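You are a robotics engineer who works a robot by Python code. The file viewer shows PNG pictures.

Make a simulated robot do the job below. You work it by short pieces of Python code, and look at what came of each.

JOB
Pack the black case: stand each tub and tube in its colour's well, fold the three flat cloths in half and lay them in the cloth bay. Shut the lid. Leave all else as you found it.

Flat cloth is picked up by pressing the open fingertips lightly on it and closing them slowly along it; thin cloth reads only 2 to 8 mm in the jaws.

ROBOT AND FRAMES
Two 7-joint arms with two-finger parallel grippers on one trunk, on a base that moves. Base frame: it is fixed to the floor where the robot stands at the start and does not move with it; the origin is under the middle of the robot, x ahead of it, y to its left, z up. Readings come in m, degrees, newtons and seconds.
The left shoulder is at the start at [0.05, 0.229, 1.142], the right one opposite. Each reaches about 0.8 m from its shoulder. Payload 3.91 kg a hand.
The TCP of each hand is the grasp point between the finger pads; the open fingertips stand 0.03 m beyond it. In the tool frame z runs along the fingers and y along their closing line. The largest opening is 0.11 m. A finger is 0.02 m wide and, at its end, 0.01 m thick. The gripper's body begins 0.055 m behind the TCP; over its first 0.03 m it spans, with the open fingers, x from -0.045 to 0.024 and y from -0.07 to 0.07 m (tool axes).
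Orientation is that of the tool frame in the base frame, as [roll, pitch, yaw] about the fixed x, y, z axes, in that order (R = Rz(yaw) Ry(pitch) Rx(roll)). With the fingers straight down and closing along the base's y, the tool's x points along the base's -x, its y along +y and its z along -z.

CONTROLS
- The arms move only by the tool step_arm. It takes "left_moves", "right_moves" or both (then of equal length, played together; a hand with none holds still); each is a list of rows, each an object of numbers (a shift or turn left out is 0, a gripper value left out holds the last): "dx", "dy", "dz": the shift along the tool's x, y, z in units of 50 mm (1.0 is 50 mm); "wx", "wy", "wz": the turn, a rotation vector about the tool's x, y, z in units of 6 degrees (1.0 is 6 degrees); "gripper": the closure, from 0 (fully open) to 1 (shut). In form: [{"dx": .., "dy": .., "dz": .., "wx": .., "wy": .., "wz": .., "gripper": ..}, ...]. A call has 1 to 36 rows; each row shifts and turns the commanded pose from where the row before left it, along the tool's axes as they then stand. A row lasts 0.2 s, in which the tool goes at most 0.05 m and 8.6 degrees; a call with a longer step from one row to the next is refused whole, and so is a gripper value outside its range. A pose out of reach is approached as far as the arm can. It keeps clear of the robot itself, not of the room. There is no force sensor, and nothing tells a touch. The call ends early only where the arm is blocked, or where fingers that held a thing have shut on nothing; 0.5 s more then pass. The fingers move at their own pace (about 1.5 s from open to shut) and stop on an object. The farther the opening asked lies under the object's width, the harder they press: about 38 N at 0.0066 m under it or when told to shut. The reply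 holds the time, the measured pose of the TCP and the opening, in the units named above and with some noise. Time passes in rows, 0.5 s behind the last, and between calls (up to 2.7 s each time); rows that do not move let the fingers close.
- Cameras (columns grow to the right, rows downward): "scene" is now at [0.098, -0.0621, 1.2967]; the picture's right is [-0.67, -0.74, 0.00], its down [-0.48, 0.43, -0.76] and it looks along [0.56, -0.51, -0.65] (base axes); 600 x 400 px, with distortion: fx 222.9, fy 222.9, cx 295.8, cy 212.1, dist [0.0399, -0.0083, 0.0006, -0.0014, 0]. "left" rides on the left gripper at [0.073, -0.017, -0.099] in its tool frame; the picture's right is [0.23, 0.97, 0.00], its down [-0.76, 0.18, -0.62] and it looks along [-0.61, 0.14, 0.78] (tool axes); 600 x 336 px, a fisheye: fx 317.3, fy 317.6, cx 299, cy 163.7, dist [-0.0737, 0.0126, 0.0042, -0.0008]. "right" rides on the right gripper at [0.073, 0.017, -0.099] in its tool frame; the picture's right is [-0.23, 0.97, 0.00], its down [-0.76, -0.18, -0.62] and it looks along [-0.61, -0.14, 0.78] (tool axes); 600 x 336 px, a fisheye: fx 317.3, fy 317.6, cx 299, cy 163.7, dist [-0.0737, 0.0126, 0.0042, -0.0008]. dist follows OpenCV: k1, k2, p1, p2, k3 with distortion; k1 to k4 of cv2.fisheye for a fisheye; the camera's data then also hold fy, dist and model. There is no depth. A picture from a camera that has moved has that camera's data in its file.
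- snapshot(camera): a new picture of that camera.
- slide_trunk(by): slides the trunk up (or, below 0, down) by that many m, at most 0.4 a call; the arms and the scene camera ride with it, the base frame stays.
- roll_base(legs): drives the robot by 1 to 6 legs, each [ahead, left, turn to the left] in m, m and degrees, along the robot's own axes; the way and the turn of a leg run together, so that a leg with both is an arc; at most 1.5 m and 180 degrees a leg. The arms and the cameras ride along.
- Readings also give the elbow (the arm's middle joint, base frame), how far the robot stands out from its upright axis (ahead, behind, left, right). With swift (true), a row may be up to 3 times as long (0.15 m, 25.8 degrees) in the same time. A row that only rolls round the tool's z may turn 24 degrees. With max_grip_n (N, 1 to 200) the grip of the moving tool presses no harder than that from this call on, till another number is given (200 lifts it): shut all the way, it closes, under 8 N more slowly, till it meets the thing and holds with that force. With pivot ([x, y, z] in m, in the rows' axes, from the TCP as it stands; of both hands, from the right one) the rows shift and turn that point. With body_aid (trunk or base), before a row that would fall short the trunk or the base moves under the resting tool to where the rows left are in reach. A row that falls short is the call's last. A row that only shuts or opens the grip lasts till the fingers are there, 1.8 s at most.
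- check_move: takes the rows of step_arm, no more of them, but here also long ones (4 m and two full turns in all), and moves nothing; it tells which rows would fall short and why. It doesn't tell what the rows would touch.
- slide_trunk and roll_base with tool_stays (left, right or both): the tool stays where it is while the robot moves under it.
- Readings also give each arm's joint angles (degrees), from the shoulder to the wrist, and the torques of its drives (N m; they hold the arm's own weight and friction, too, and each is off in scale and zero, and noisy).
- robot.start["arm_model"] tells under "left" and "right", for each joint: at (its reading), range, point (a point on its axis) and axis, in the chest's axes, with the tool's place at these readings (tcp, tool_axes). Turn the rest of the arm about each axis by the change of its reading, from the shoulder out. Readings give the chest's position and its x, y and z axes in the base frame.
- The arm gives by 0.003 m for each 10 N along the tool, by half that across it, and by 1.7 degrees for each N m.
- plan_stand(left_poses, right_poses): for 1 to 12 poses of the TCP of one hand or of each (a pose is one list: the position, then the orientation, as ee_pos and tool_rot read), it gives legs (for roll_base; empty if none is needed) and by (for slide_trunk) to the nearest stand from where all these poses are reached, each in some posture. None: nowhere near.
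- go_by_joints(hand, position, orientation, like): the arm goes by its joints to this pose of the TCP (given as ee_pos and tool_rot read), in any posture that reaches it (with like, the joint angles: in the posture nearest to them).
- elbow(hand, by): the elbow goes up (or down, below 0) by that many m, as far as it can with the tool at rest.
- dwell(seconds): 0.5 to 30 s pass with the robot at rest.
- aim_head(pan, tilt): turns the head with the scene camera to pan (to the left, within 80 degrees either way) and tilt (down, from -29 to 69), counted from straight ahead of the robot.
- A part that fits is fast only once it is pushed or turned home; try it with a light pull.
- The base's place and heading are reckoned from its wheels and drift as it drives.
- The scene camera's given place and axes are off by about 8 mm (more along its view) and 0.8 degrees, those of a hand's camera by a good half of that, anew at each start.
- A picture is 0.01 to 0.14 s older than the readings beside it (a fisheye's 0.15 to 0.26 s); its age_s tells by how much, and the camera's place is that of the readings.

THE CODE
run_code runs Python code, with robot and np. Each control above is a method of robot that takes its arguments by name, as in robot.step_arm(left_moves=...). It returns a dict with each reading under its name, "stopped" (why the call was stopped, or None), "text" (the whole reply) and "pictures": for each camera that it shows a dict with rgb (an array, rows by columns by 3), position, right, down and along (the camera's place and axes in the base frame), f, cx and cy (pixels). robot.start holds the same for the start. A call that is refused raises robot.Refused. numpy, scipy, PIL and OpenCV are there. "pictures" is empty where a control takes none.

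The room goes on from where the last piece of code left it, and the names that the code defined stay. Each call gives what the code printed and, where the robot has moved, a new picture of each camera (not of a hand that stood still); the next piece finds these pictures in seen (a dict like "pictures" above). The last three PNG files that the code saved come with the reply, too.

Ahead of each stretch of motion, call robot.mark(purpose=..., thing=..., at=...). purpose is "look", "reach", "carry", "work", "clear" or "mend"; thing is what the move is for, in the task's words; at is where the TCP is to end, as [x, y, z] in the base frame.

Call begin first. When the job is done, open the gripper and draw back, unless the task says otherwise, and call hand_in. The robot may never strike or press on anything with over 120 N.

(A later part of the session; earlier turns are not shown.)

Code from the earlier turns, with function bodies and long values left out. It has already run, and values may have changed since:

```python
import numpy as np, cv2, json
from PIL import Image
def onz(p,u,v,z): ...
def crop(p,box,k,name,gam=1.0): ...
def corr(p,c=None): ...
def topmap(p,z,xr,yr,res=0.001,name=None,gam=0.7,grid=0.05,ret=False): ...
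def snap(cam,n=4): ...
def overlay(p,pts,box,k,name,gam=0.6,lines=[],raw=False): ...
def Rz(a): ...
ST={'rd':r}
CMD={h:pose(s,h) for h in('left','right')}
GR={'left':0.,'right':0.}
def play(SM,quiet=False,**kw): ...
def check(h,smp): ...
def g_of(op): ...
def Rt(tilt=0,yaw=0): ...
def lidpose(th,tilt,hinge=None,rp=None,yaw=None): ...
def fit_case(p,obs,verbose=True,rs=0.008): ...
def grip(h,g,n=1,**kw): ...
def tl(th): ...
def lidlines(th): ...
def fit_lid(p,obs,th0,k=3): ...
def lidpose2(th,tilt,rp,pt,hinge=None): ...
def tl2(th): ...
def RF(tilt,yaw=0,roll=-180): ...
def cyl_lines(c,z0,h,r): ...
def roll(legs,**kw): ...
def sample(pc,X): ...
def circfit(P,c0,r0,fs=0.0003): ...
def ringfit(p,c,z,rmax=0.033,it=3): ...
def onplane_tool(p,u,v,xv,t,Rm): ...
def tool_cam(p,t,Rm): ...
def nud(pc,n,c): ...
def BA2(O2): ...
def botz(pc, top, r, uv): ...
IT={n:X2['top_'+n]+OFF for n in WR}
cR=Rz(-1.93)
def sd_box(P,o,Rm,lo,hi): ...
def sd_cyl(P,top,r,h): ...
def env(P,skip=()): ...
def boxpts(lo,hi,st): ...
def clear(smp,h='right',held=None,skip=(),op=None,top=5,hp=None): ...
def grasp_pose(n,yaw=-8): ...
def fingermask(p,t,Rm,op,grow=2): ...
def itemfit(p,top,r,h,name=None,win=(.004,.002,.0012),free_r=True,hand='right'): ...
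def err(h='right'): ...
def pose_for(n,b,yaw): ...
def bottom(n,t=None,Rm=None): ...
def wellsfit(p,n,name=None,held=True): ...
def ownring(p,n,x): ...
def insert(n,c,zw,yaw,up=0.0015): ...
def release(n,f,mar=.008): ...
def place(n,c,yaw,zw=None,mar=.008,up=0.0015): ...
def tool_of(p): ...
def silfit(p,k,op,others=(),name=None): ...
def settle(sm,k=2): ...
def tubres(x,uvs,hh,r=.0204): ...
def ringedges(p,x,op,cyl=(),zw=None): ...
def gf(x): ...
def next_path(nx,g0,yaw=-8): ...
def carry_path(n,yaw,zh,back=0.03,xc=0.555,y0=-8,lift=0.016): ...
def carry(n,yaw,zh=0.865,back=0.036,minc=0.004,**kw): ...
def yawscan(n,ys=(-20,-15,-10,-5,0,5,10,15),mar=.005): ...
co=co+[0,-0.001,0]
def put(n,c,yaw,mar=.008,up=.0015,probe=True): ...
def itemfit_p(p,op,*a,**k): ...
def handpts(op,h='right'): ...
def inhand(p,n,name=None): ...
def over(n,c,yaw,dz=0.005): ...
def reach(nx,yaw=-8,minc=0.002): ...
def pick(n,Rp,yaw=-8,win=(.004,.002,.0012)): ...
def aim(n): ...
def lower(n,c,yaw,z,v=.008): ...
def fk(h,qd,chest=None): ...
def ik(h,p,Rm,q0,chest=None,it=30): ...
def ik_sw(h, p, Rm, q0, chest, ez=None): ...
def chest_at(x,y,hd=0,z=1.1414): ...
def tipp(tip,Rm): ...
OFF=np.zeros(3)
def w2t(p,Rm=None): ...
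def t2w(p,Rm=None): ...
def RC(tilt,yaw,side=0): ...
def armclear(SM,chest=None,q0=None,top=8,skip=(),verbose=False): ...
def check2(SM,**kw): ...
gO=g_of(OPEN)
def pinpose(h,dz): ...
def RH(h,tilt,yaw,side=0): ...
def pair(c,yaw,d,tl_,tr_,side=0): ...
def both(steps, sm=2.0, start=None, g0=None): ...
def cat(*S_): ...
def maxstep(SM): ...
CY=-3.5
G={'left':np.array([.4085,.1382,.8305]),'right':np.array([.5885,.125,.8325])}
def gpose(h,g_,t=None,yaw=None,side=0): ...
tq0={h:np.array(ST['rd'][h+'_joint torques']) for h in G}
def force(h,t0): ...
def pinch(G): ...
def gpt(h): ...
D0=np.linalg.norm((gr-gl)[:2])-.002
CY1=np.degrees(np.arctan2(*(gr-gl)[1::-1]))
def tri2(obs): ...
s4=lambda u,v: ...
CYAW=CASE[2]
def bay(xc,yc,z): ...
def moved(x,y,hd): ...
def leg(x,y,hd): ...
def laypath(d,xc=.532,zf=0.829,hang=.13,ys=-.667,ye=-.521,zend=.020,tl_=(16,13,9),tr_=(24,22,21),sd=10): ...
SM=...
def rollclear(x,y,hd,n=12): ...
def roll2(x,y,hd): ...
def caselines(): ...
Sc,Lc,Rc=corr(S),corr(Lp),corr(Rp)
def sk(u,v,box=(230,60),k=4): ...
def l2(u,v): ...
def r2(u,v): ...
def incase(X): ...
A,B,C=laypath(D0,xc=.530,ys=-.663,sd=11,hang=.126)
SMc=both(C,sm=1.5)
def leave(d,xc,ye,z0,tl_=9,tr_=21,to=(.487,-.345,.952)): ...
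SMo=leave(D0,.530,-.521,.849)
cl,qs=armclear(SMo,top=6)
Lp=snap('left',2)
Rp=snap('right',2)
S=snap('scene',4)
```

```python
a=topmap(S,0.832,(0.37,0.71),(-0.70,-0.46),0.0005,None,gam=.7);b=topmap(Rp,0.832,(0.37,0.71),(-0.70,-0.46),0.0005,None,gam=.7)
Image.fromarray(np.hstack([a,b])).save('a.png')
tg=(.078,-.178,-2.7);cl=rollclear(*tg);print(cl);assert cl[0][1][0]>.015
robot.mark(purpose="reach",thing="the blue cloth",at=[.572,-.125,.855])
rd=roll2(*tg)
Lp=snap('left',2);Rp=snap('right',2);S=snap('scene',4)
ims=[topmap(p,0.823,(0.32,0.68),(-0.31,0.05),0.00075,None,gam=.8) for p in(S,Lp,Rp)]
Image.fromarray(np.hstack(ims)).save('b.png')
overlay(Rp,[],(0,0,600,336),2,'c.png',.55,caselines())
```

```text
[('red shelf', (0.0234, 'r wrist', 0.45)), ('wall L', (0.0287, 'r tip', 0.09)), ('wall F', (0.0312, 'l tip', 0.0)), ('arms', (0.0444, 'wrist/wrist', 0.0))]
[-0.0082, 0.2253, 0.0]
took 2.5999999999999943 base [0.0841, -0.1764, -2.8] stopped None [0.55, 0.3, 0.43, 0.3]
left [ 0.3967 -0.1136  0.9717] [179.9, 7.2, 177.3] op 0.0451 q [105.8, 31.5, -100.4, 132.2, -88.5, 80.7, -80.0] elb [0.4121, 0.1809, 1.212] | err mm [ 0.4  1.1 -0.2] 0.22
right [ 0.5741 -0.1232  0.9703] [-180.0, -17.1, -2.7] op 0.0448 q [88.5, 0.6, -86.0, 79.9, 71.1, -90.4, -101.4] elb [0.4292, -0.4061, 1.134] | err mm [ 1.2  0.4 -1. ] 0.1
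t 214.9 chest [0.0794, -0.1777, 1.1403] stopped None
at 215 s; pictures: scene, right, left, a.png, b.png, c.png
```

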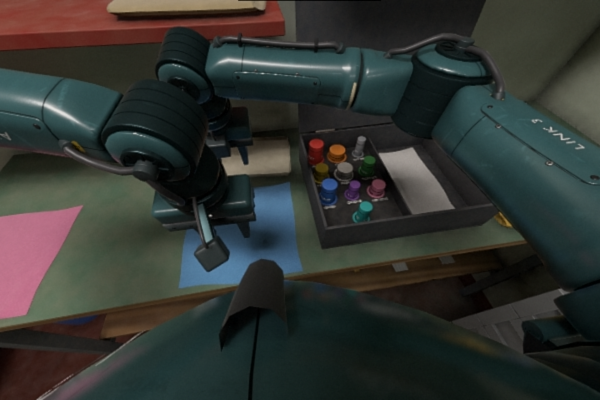

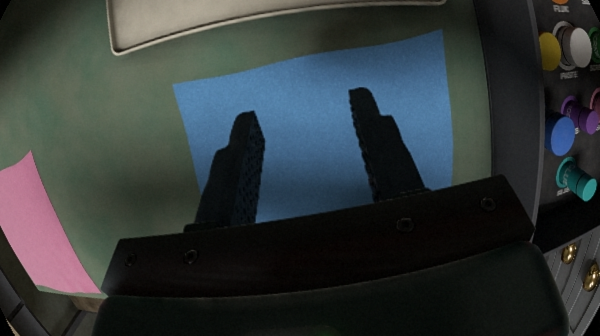

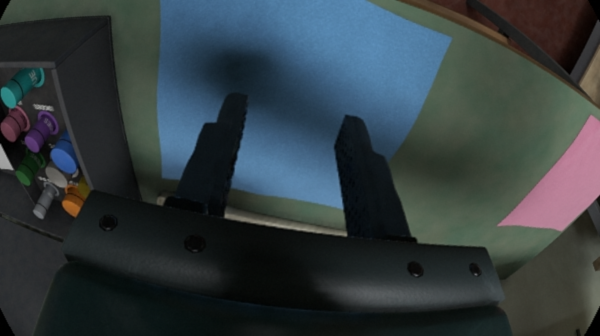

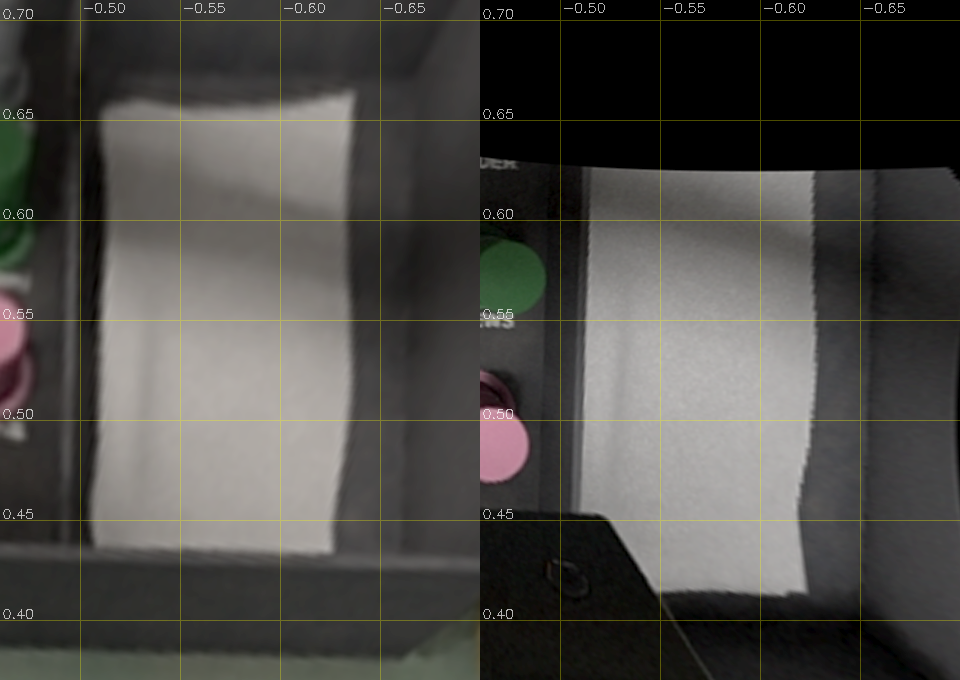

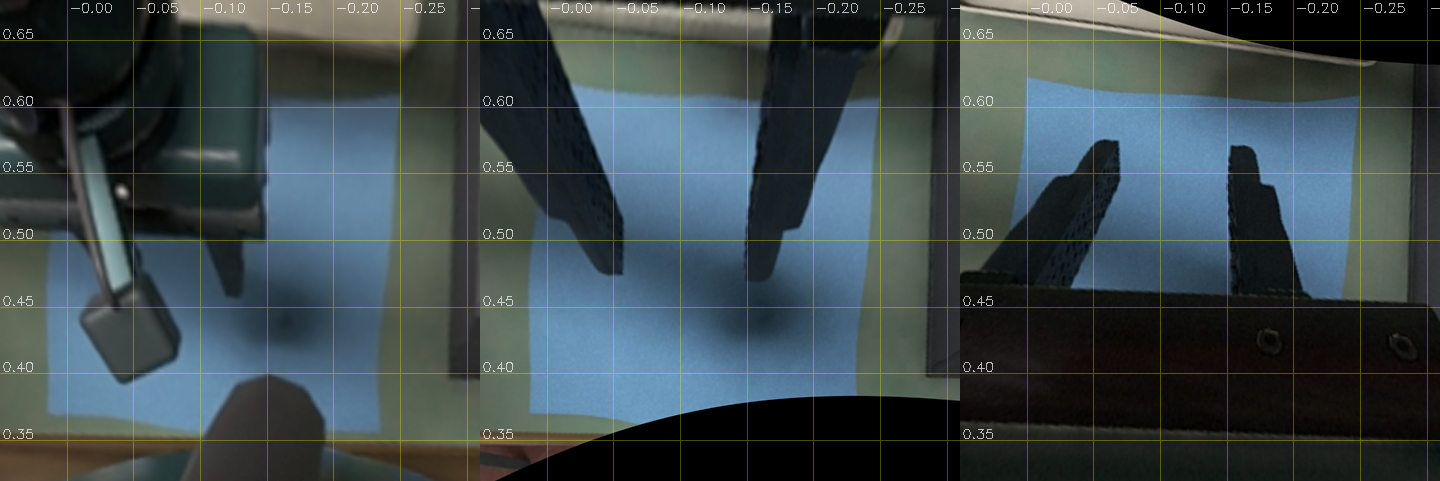

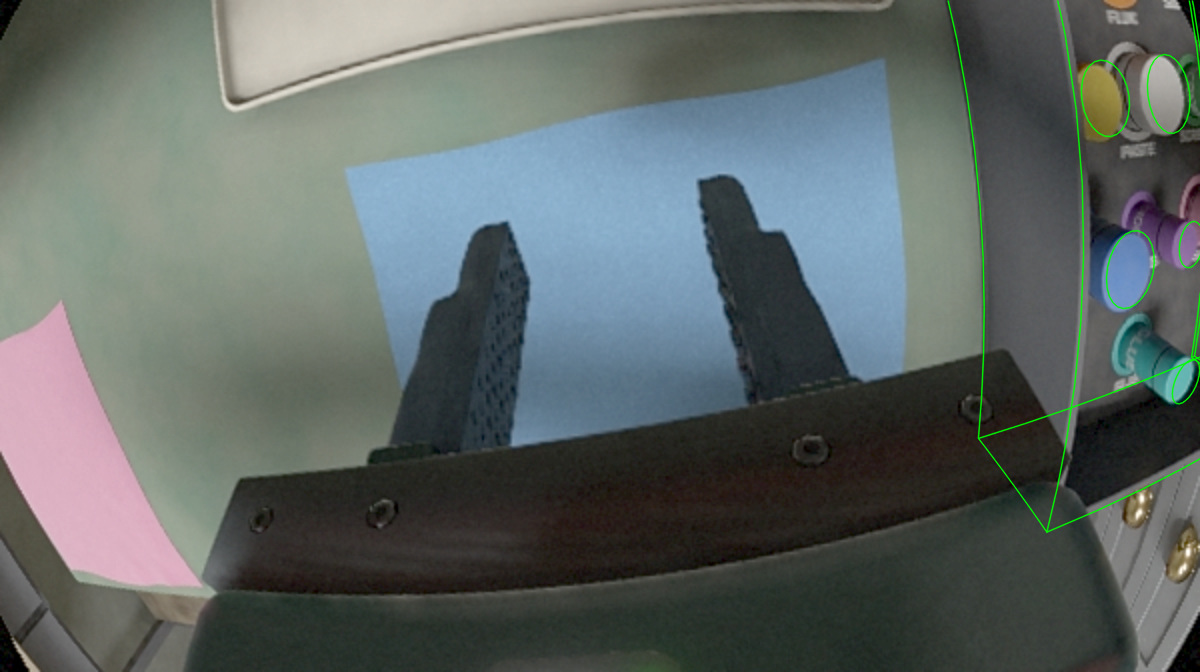

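```python
def basepose():
    c=ST['rd']['chest position'];a=ST['rd']['chest axes'][0];return np.array([c[0],c[1],np.degrees(np.arctan2(a[1],a[0]))])
def leg(x,y,hd):
    b=basepose();th=hd-b[2];v=Rz(-b[2]-th/2)@[x-b[0],y-b[1],0];v=v/np.sinc(np.radians(th)/2/np.pi);return [round(float(v[0]),4),round(float(v[1]),4),round(float(th),2)]
def moved(x,y,hd):
    b=basepose();c0=np.array([b[0],b[1],0]);Rr=Rz(hd-b[2]);c1=np.array([x,y,0])
    st={h:[(c1+Rr@(CMD[h][0]-c0),Rr@CMD[h][1],GR[h])] for h in CMD}
    return st,(c1+Rr@(np.array(ST['rd']['chest position'])-c0),Rr@np.array(ST['rd']['chest axes']).T)
print(basepose())
def touch(gl,gr):
    global G,CY,tq0
    G={'left':t2w([*gl,.8318]),'right':t2w([*gr,.8355])};CY=np.degrees(np.arctan2(*(G['right']-G['left'])[1::-1]))
    tq0={h:np.array(ST['rd'][h+'_joint torques']) for h in G}
    SM=both([({h:gpose(h,G[h]+[0,0,.04]) for h in G},3),({h:gpose(h,G[h]+[0,0,.008]) for h in G},1.7),({h:gpose(h,G[h]) for h in G},1.8)],sm=1.5)
    cl,qs=armclear(SM,top=4,skip=('bench',));ck=check2(SM);print(CY,cl,ck);assert cl[0][1][0]>.015 and ck.startswith('every')
    play(SM)
    for h in G: print(h,force(h,tq0[h]))
touch((.392,-.110),(.571,-.122))
Lp=snap('left',2);Rp=snap('right',2)
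ims=[topmap(p,0.823,(0.32,0.68),(-0.31,0.05),0.00075,None,gam=.8) for p in(Lp,Rp)]
Image.fromarray(np.hstack(ims)).save('b.png')
```

```text
[ 0.0794 -0.1777 -2.7514]
-3.835319097133302 [('red shelf', (0.0243, 'r wrist', 0)), ('arms', (0.045, 'wrist/wrist', 0)), ('wall L', (0.1067, 'r forearm', 7)), ('wall F', (0.1084, 'r forearm', 7))] every row is in reach
left [ 0.3915 -0.1084  0.854 ] [180.0, 4.3, 176.4] op 0.0451 q [91.9, 29.5, -113.3, 128.5, -107.5, 72.3, -78.7] elb [0.4261, 0.1729, 1.1418] | err mm [0.9 1.5 2.2] 0.38
right [ 0.5683 -0.1206  0.8578] [179.9, -12.2, -3.8] op 0.0445 q [77.3, -1.2, -91.6, 73.5, 66.3, -82.6, -102.3] elb [0.421, -0.396, 1.0721] | err mm [1.4 1.1 2.7] 0.22
t 216.7 chest [0.0787, -0.1773, 1.1408] stopped None
left [ 4.2 -0.1  2.7]
right [ 0.4 -3.5  8.5]
at 217 s; pictures: scene, right, left, b.png
```

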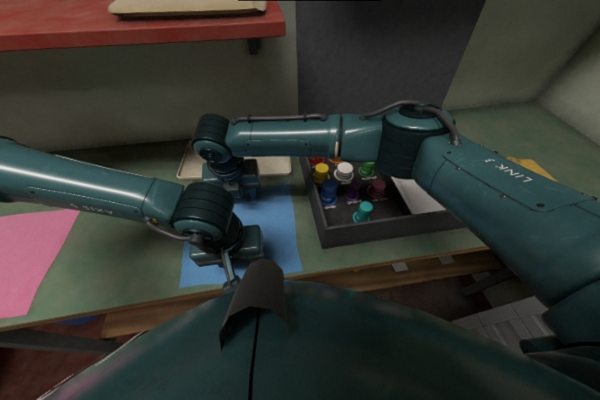

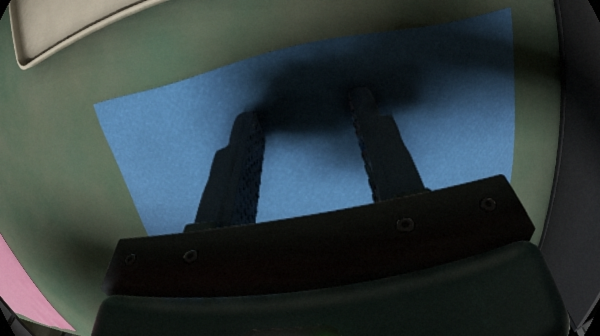

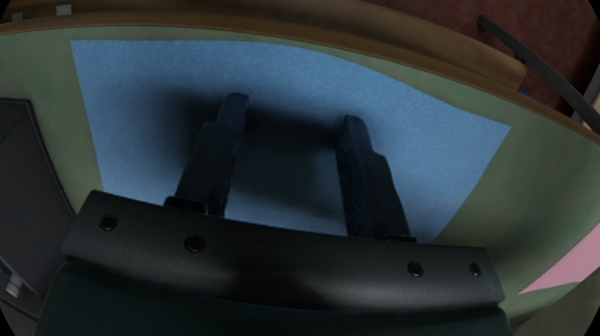

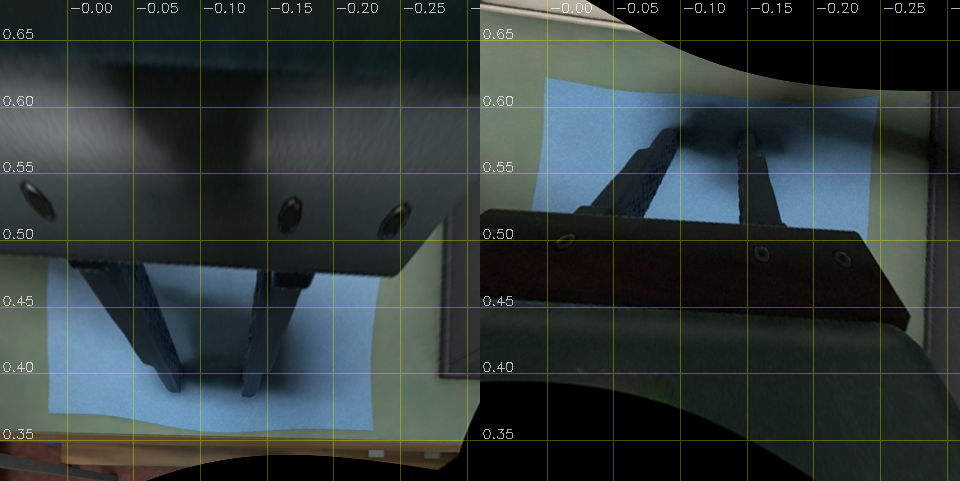

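```python
robot.mark(purpose="work",thing="the blue cloth (pinch its midline)",at=gpose('right',G['right'])[0].tolist())
pinch(G)
Lp=snap('left',2);Rp=snap('right',2)
crop(Lp,(0,0,600,336),2,'a.png',.6);crop(Rp,(0,0,600,336),2,'b.png',.6)
```

```text
left [ 0.3918 -0.1087  0.854 ] [-179.9, 4.3, 176.4] op 0.002 q [91.8, 29.5, -113.2, 128.5, -107.4, 72.3, -78.7] elb [0.4261, 0.1729, 1.1418] | err mm [1.2 1.2 2.2] 0.39
right [ 0.5676 -0.1201  0.8577] [179.9, -12.0, -3.8] op 0.002 q [77.2, -1.1, -91.5, 73.7, 66.3, -82.7, -102.2] elb [0.4208, -0.3971, 1.0719] | err mm [0.7 1.6 2.6] 0.1
t 224.6 chest [0.0789, -0.1771, 1.1405] stopped None
left [ 3.3 -1.1  1.9]
right [ 2.3 -0.5  4.7]
at 225 s; pictures: scene, right, left, a.png, b.png
```

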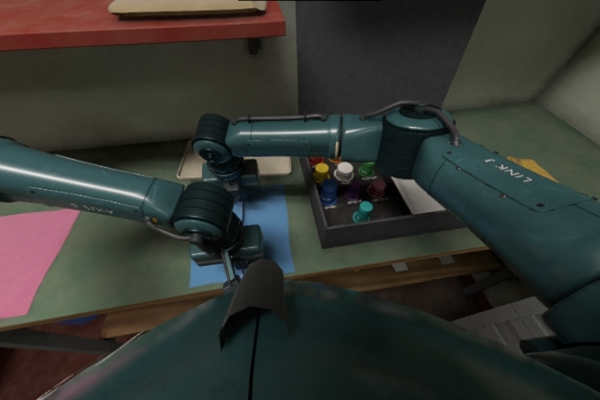

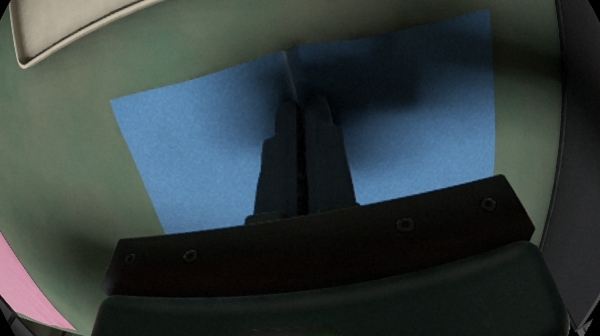

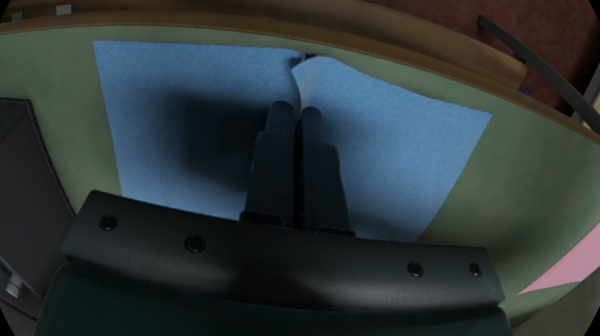

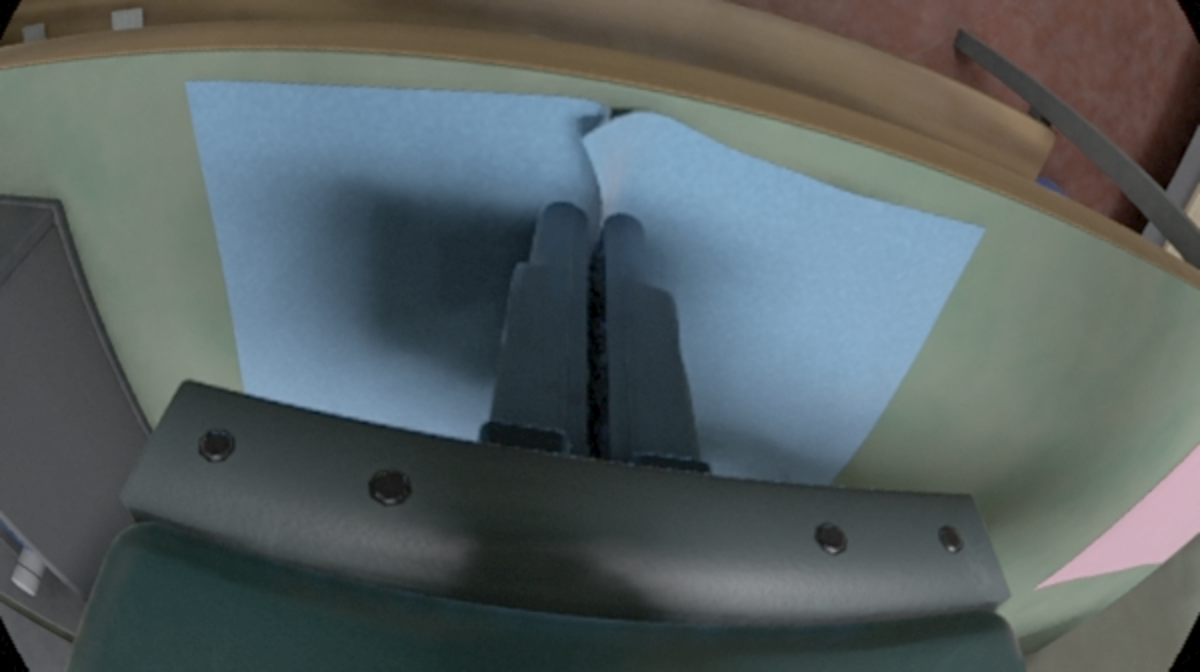

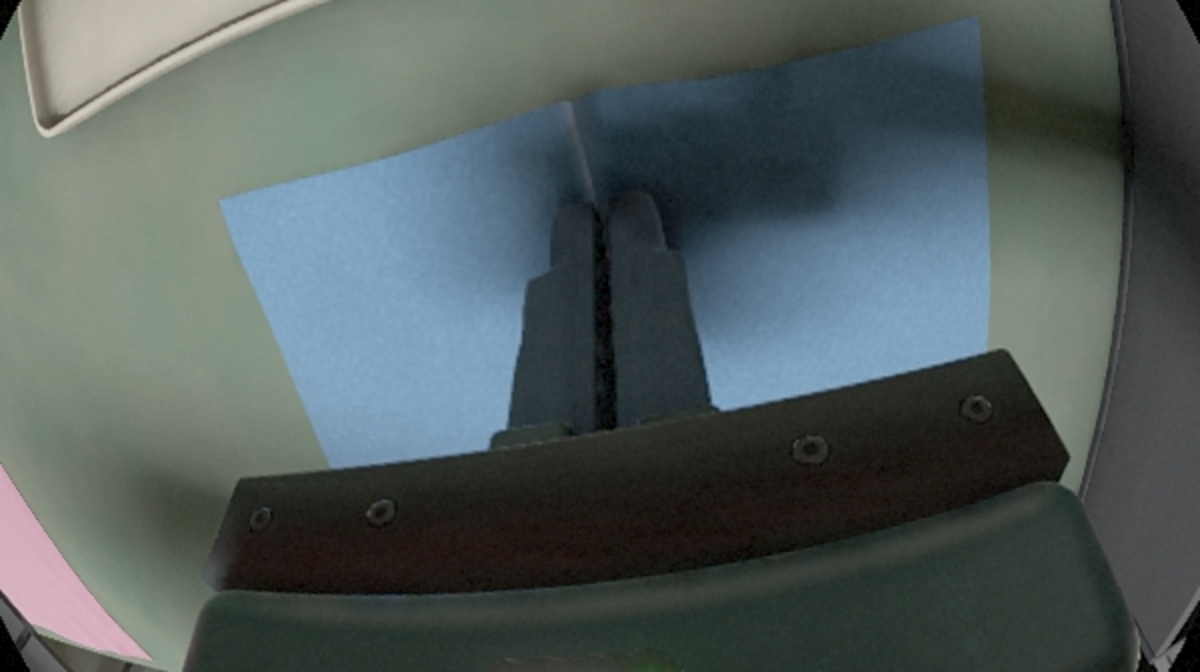

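```python
def liftplan(dy=-.03):
    global D0,CY1
    gl,gr=gpt('left'),gpt('right');D0=np.linalg.norm((gr-gl)[:2])-.002;C1=(gl+gr)/2;CY1=np.degrees(np.arctan2(*(gr-gl)[1::-1]))
    xu=t2w([*basepose()[:2],0])[0]+.358;dx=xu-C1[0]
    P=lambda f,fy,z,a,b:pair([C1[0]+f*dx,C1[1]+fy*dy,z],CY1,D0,a,b)
    SM=both([(P(.03,0,.884,5,14),4),(P(.4,.1,.932,9,20),3),(P(.93,.5,.98,12,24),3),(P(1,1,1.06,12,24),4)])
    cl,qs=armclear(SM,skip=('bench',),top=4);ck=check2(SM);print(D0,C1,CY1,xu,cl,ck);assert cl[0][1][0]>.015 and ck.startswith('every');return SM
SM=liftplan()
robot.mark(purpose="work",thing="the blue cloth (fold it in half by lifting its midline)",at=SM['right'][-1][0].tolist())
play({h:settle(v,1) for h,v in SM.items()})
Lp=snap('left',1);Rp=snap('right',1);S=snap('scene',2)
crop(Lp,(200,0,400,130),5,'a.png',.6);crop(Rp,(200,0,400,130),5,'b.png',.6);crop(S,(130,130,330,310),5,'c.png',.6)
```

```text
0.17740178371465534 [ 0.4835 -0.115   0.8337] -3.835319097133302 0.43889999999999996 [('red shelf', (0.0169, 'r camera', 11)), ('arms', (0.0356, 'flange/wrist', 15)), ('wall L', (0.1074, 'r body', 0)), ('wall F', (0.1074, 'r forearm', 0))] left hand would fall short: row 14, 15, 16 (row 14: the arm would meet the robot's body; short by 0.011 m and 0.0 degrees; another posture of the arm reaches the last pose; with body_aid the robot looks for a place from which the rows are in reach)
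Traceback (most recent call last):
  File "code101", line 8, in <module>
    SM=liftplan()
  File "code101", line 7, in liftplan
    cl,qs=armclear(SM,skip=('bench',),top=4);ck=check2(SM);print(D0,C1,CY1,xu,cl,ck);assert cl[0][1][0]>.015 and ck.startswith('every');return SM
                                                                                            ^^^^^^^^^^^^^^^^^^^^^^^^^^^^^^^^^^^^^^^^^^^
AssertionError
at 225 s; pictures: scene
```

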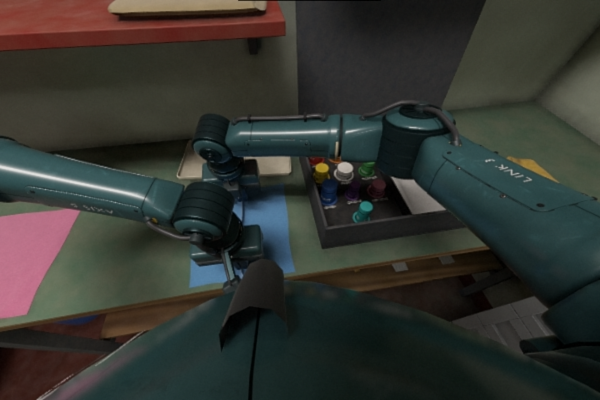

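```python
def liftplan(dy=0,xr=.358,tl_=12,tr_=24,dyaw=0,strict=True):
    global D0,CY1
    gl,gr=gpt('left'),gpt('right');D0=np.linalg.norm((gr-gl)[:2])-.002;C1=(gl+gr)/2;CY1=np.degrees(np.arctan2(*(gr-gl)[1::-1]))
    xu=t2w([*basepose()[:2],0])[0]+xr;dx=xu-C1[0]
    P=lambda f,fy,z,a,b:pair([C1[0]+f*dx,C1[1]+fy*dy,z],CY1+fy*dyaw,D0,a,b)
    SM=both([(P(.03,0,.884,5,14),4),(P(.4,.1,.932,9,20),3),(P(1.05,.5,.98,tl_,tr_+1),3),(P(1,1,1.06,tl_,tr_),4)])
    cl,qs=armclear(SM,skip=('bench',),top=2);ck=check2(SM);print(dy,xr,tl_,tr_,dyaw,cl,ck[:140])
    if strict: assert cl[0][1][0]>.015 and ck.startswith('every')
    return SM
for kw in [dict(),dict(tl_=9,tr_=23),dict(tl_=9,tr_=23,dy=-.03),dict(tl_=10,dyaw=-6),dict(tl_=10,xr=.364),dict(tl_=10,dyaw=-6,dy=-.04)]:
    liftplan(strict=False,**kw)
```

```text
0 0.358 12 24 0 [('red shelf', (0.0223, 'r camera', 12)), ('arms', (0.0328, 'flange/wrist', 11))] left hand would fall short: row 11, 12 (row 11: the arm would meet the robot's body; short by 0.003 m and 0.0 degrees; another posture of th
0 0.358 9 23 0 [('red shelf', (0.0196, 'r camera', 12)), ('arms', (0.0266, 'wrist/wrist', 11))] every row is in reach
-0.03 0.358 9 23 0 [('red shelf', (0.0188, 'r camera', 13)), ('arms', (0.0266, 'wrist/wrist', 11))] every row is in reach
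0 0.358 10 24 -6 [('red shelf', (0.0244, 'r camera', 12)), ('arms', (0.0269, 'wrist/wrist', 11))] left hand would fall short: row 12 (row 12: the arm would meet the robot's body; short by 0.005 m and 0.0 degrees; another posture of the ar
0 0.364 10 24 0 [('red shelf', (0.0162, 'r camera', 12)), ('arms', (0.027, 'wrist/wrist', 11))] every row is in reach
-0.04 0.358 10 24 -6 [('red shelf', (0.0234, 'r camera', 12)), ('arms', (0.0269, 'wrist/wrist', 11))] every row is in reach
at 225 s; pictures: scene
```

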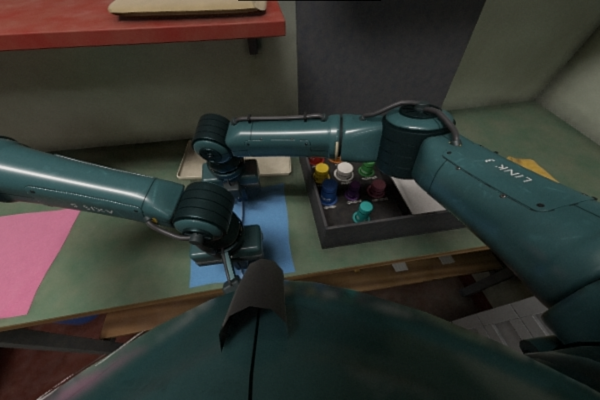

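```python
SM=liftplan(tl_=8.5,tr_=23,dy=-.035,dyaw=-4)
robot.mark(purpose="work",thing="the blue cloth (fold it in half by lifting its midline)",at=SM['right'][-1][0].tolist())
play({h:settle(v,1) for h,v in SM.items()})
Lp=snap('left',1);Rp=snap('right',1);S=snap('scene',2)
crop(Lp,(200,0,400,130),5,'a.png',.6);crop(Rp,(200,0,400,130),5,'b.png',.6);crop(S,(150,130,350,310),5,'c.png',.6)
```

```text
-0.035 0.358 8.5 23 -4 [('red shelf', (0.0201, 'r camera', 12)), ('arms', (0.0248, 'wrist/wrist', 11))] every row is in reach
left [ 0.3464 -0.1368  1.0793] [-180.0, 8.8, 172.5] op 0.002 q [117.2, 26.2, -83.5, 132.0, -68.1, 88.8, -78.0] elb [0.4, 0.1559, 1.2721] | err mm [ 0.3  1.7 -0.5] 0.45
right [ 0.5179 -0.1607  1.0779] [-180.0, -22.8, -7.9] op 0.002 q [101.5, 8.0, -81.1, 97.8, 79.8, -100.6, -87.1] elb [0.42, -0.4459, 1.2039] | err mm [ 0.9  1.3 -0.5] 0.21
t 228.5 chest [0.0795, -0.177, 1.1391] stopped None
at 229 s; pictures: scene, right, left, a.png, b.png, c.png
```

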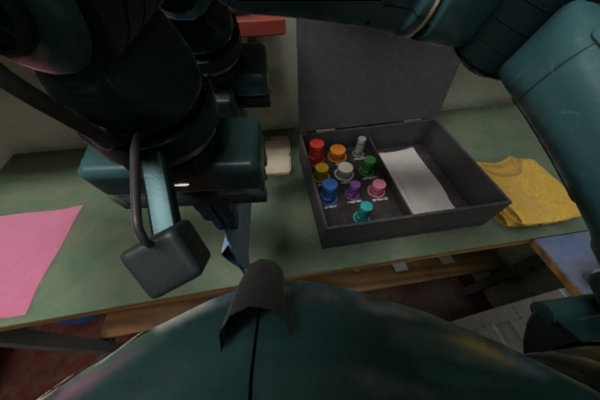

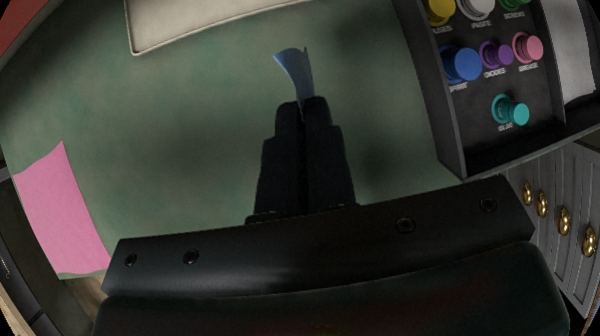

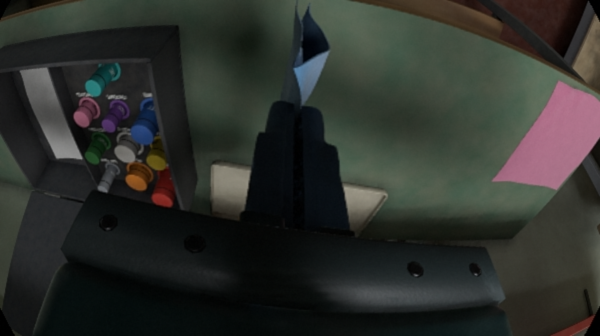

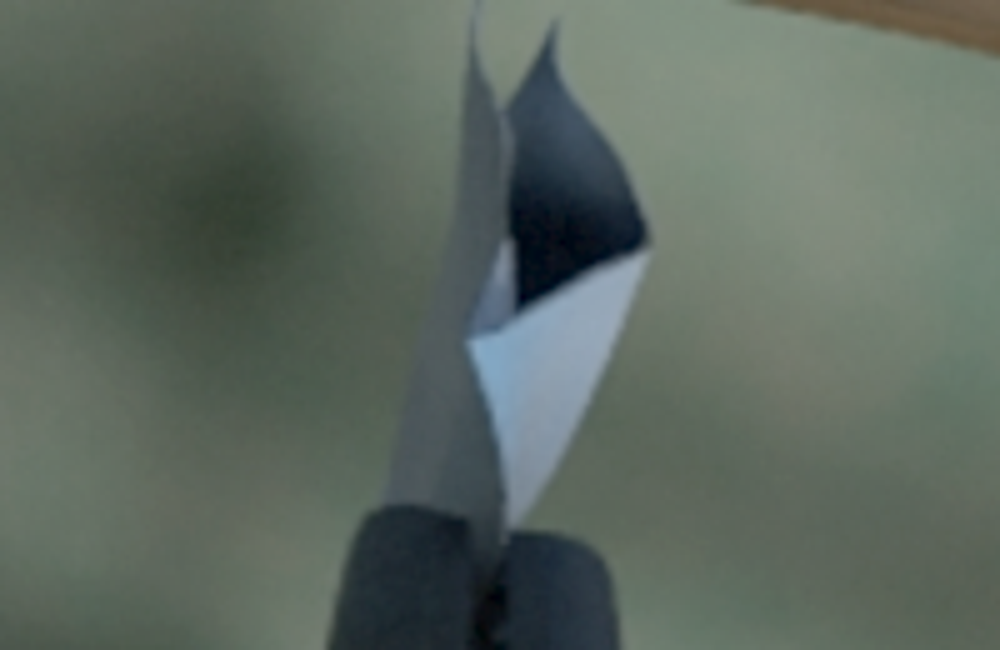

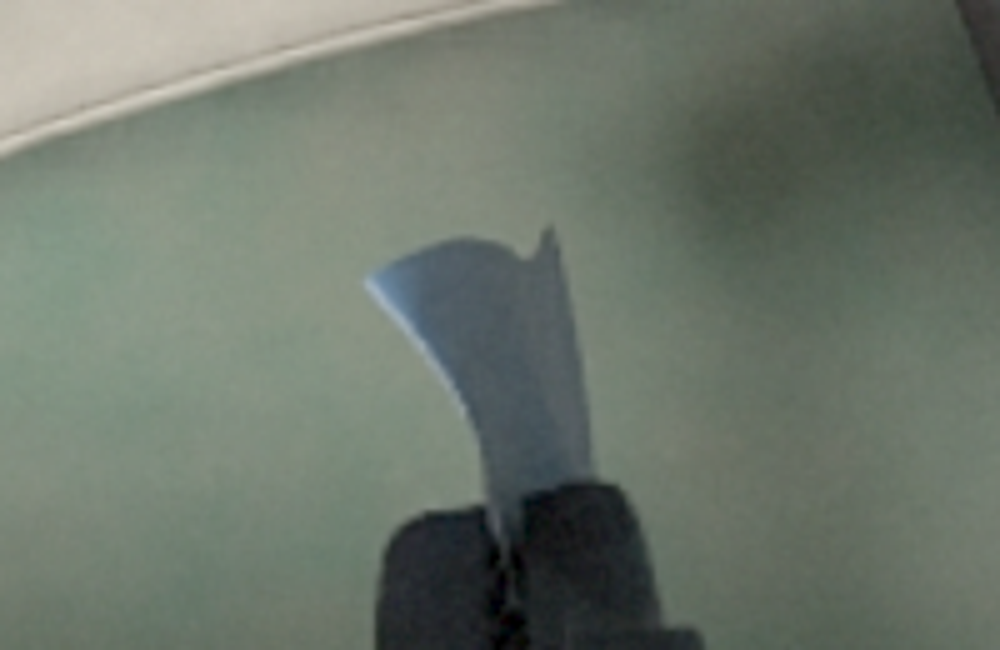

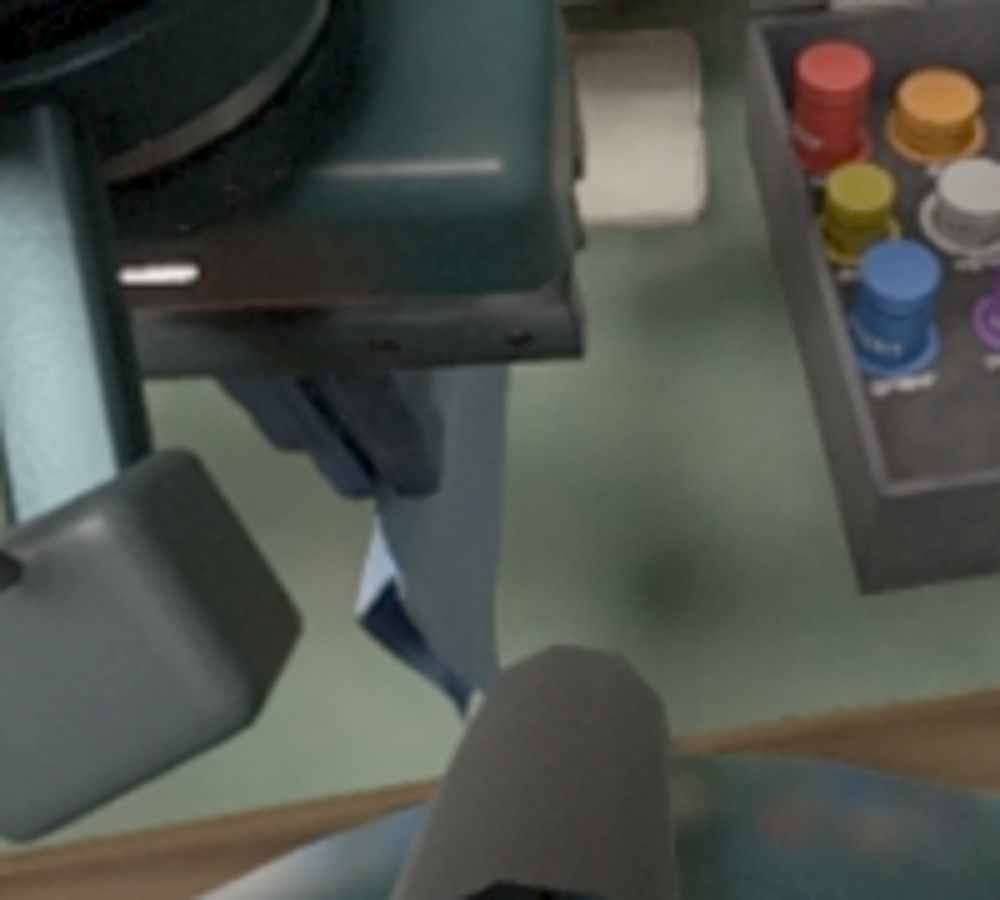

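```python
BAYST=(.075,-.403,-3.0)
cl=rollclear(*BAYST);print(cl);assert cl[0][1][0]>.015
robot.mark(purpose="carry",thing="the blue cloth",at=pair(bay(.53,-.525,.855),CYAW,D0,9,21,3)['right'][0].tolist())
rd=roll2(*BAYST);print(basepose())
Lp=snap('left',1);Rp=snap('right',1);S=snap('scene',2)
overlay(Rp,[],(150,0,600,260),3,'b.png',.55,caselines());overlay(Lp,[],(0,0,400,260),3,'c.png',.55,caselines())
```

```text
[('red shelf', (0.0238, 'r camera', 0.0)), ('arms', (0.0272, 'wrist/wrist', 0.0)), ('wood shelf', (0.0688, 'r camera', 0.55)), ('wall L', (0.136, 'r tip', 0.55))]
[0.0068, -0.2259, -0.25]
took 3.1999999999999886 base [0.0768, -0.4066, -2.7] stopped None [0.48, 0.3, 0.41, 0.3]
left [ 0.3424 -0.3652  1.0794] [180.0, 8.7, 172.6] op 0.002 q [117.2, 26.2, -83.6, 132.0, -68.2, 88.9, -78.1] elb [0.3949, -0.0722, 1.2722] | err mm [ 0.3  1.7 -0.5] 0.45
right [ 0.5135 -0.3889  1.0773] [-180.0, -22.8, -7.8] op 0.002 q [101.4, 8.0, -81.2, 97.8, 79.7, -100.5, -87.1] elb [0.416, -0.675, 1.2041] | err mm [ 0.9  1.3 -0.5] 0.21
t 231.7 chest [0.0751, -0.4054, 1.1392] stopped None
[ 0.0751 -0.4054 -2.711 ]
at 232 s; pictures: scene, right, left, b.png, c.png
```

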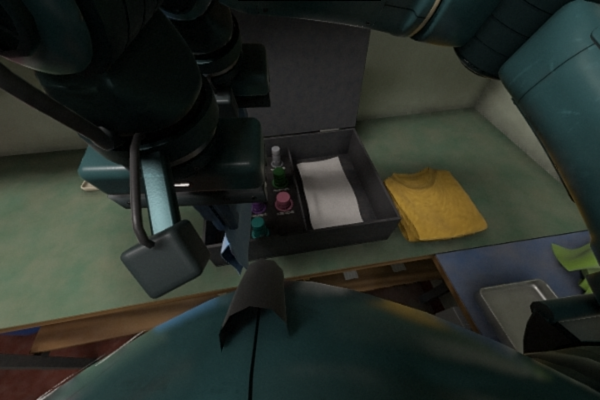

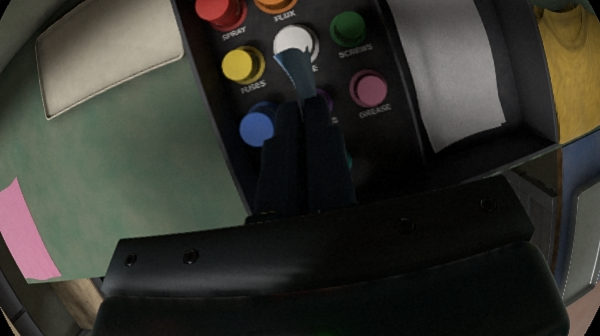

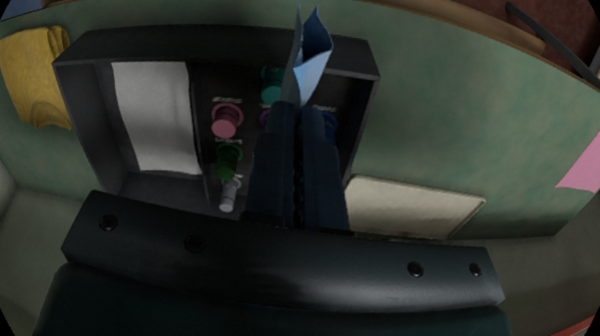

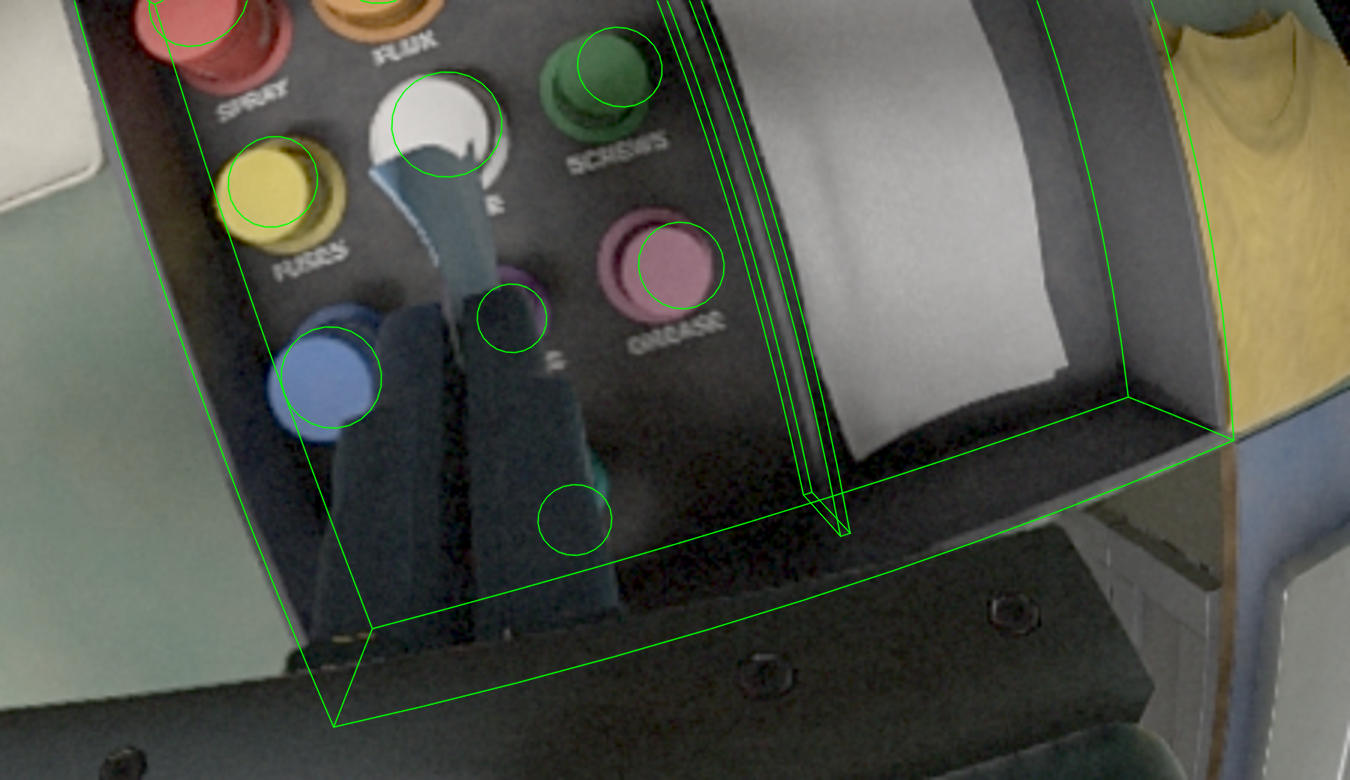

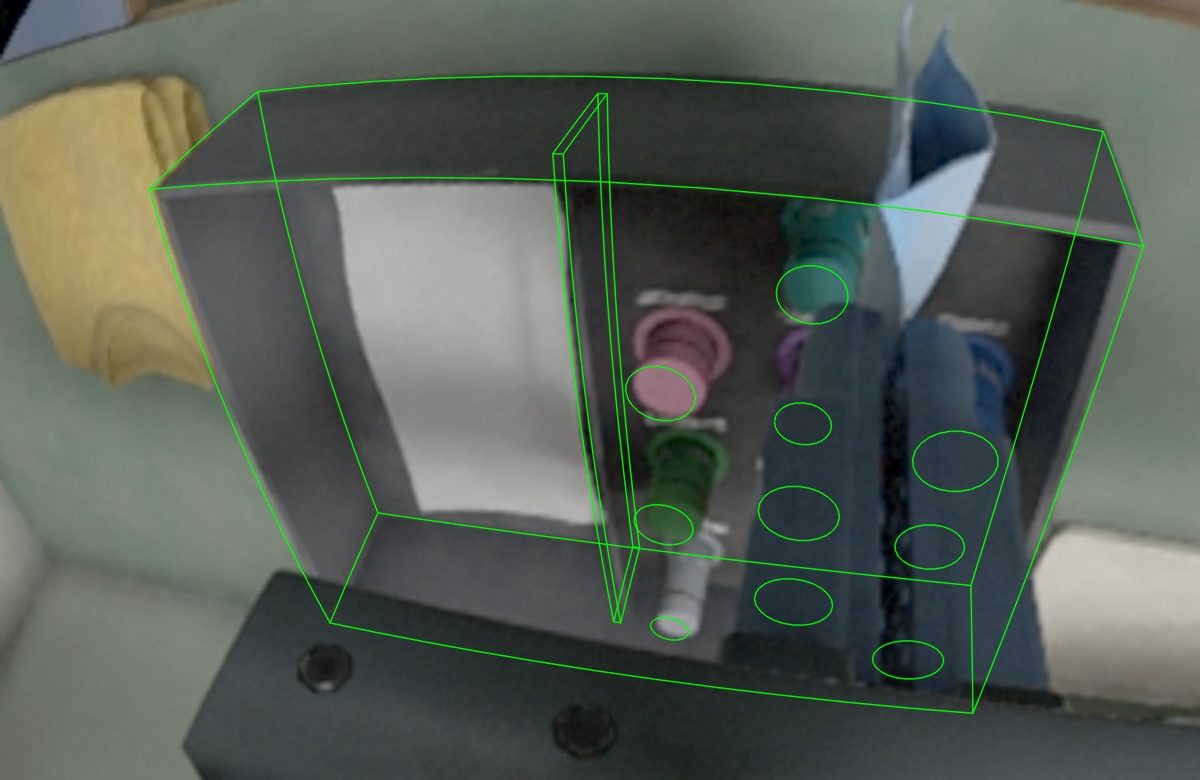

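```python
Rc=corr(Rp)
ds=[onz(Rc,150+(u+.5)/3-.5,(v+.5)/3-.5,IT[k][2])-IT[k] for k,u,v in[('green',613,71),('pink',667,270),('blue',320,388),('yellow',262,191)]]
print(np.round(ds,4));OFF[:2]=np.mean(ds,0)[:2]+[-.001,0];print(OFF)
LP=dict(xc=.531,ys=-.651,ye=-.525,sd=10,hang=.126,zf=.832,zend=.022,tl_=(15,12,9))
A,B,C=laypath(D0,**LP)
SMa=both(A+B,sm=2);SMc=both(C,start=SMa,sm=1.5)
cl,qs=armclear(cat(SMa,SMc),top=6);print(cl);ck=check2(cat(SMa,SMc));print(ck,maxstep(SMa))
assert ck.startswith('every') and cl[0][1][0]>.008
play({h:settle(v,1) for h,v in SMa.items()})
Lp=snap('left',1);Rp=snap('right',1);S=snap('scene',2)
overlay(S,[],(230,60,450,320),4,'a.png',.55,[]);overlay(Rp,[],(0,0,600,336),2,'b.png',.55,[]);overlay(Lp,[],(0,0,600,336),2,'c.png',.55,[])
```

```text
[[-0.0029  0.0017  0.    ]
 [-0.0021  0.0043  0.    ]
 [-0.0041  0.0036  0.    ]
 [-0.0039  0.0034  0.    ]]
[-0.0043  0.0033  0.    ]
[('arms', (0.0133, 'body/forearm', 12)), ('wall F', (0.0135, 'l body', 30)), ('bench', (0.017, 'r tip', 30)), ('green', (0.0211, 'r body', 30)), ('divider', (0.0212, 'r shank', 30)), ('lid', (0.0213, 'r camera', 30))]
every row is in reach {'left': (np.float64(0.0307), np.float64(1.81)), 'right': (np.float64(0.0294), np.float64(1.19))}
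left [ 0.4328 -0.6398  0.9818] [-169.9, 12.5, -179.5] op 0.002 q [103.9, -18.4, -97.7, 78.1, -88.6, 73.0, -80.2] elb [0.41, -0.309, 1.2051] | err mm [1.3 1.4 0.5] 0.77
right [ 0.6045 -0.6464  0.9796] [169.2, -21.7, 2.2] op 0.002 q [91.3, 43.2, -89.2, 100.4, 67.5, -87.2, -125.3] elb [0.344, -0.8461, 1.1451] | err mm [-0.9  0.9 -0.7] 0.12
t 237.5 chest [0.0748, -0.4058, 1.1389] stopped None
at 238 s; pictures: scene, right, left, a.png, b.png, c.png
```

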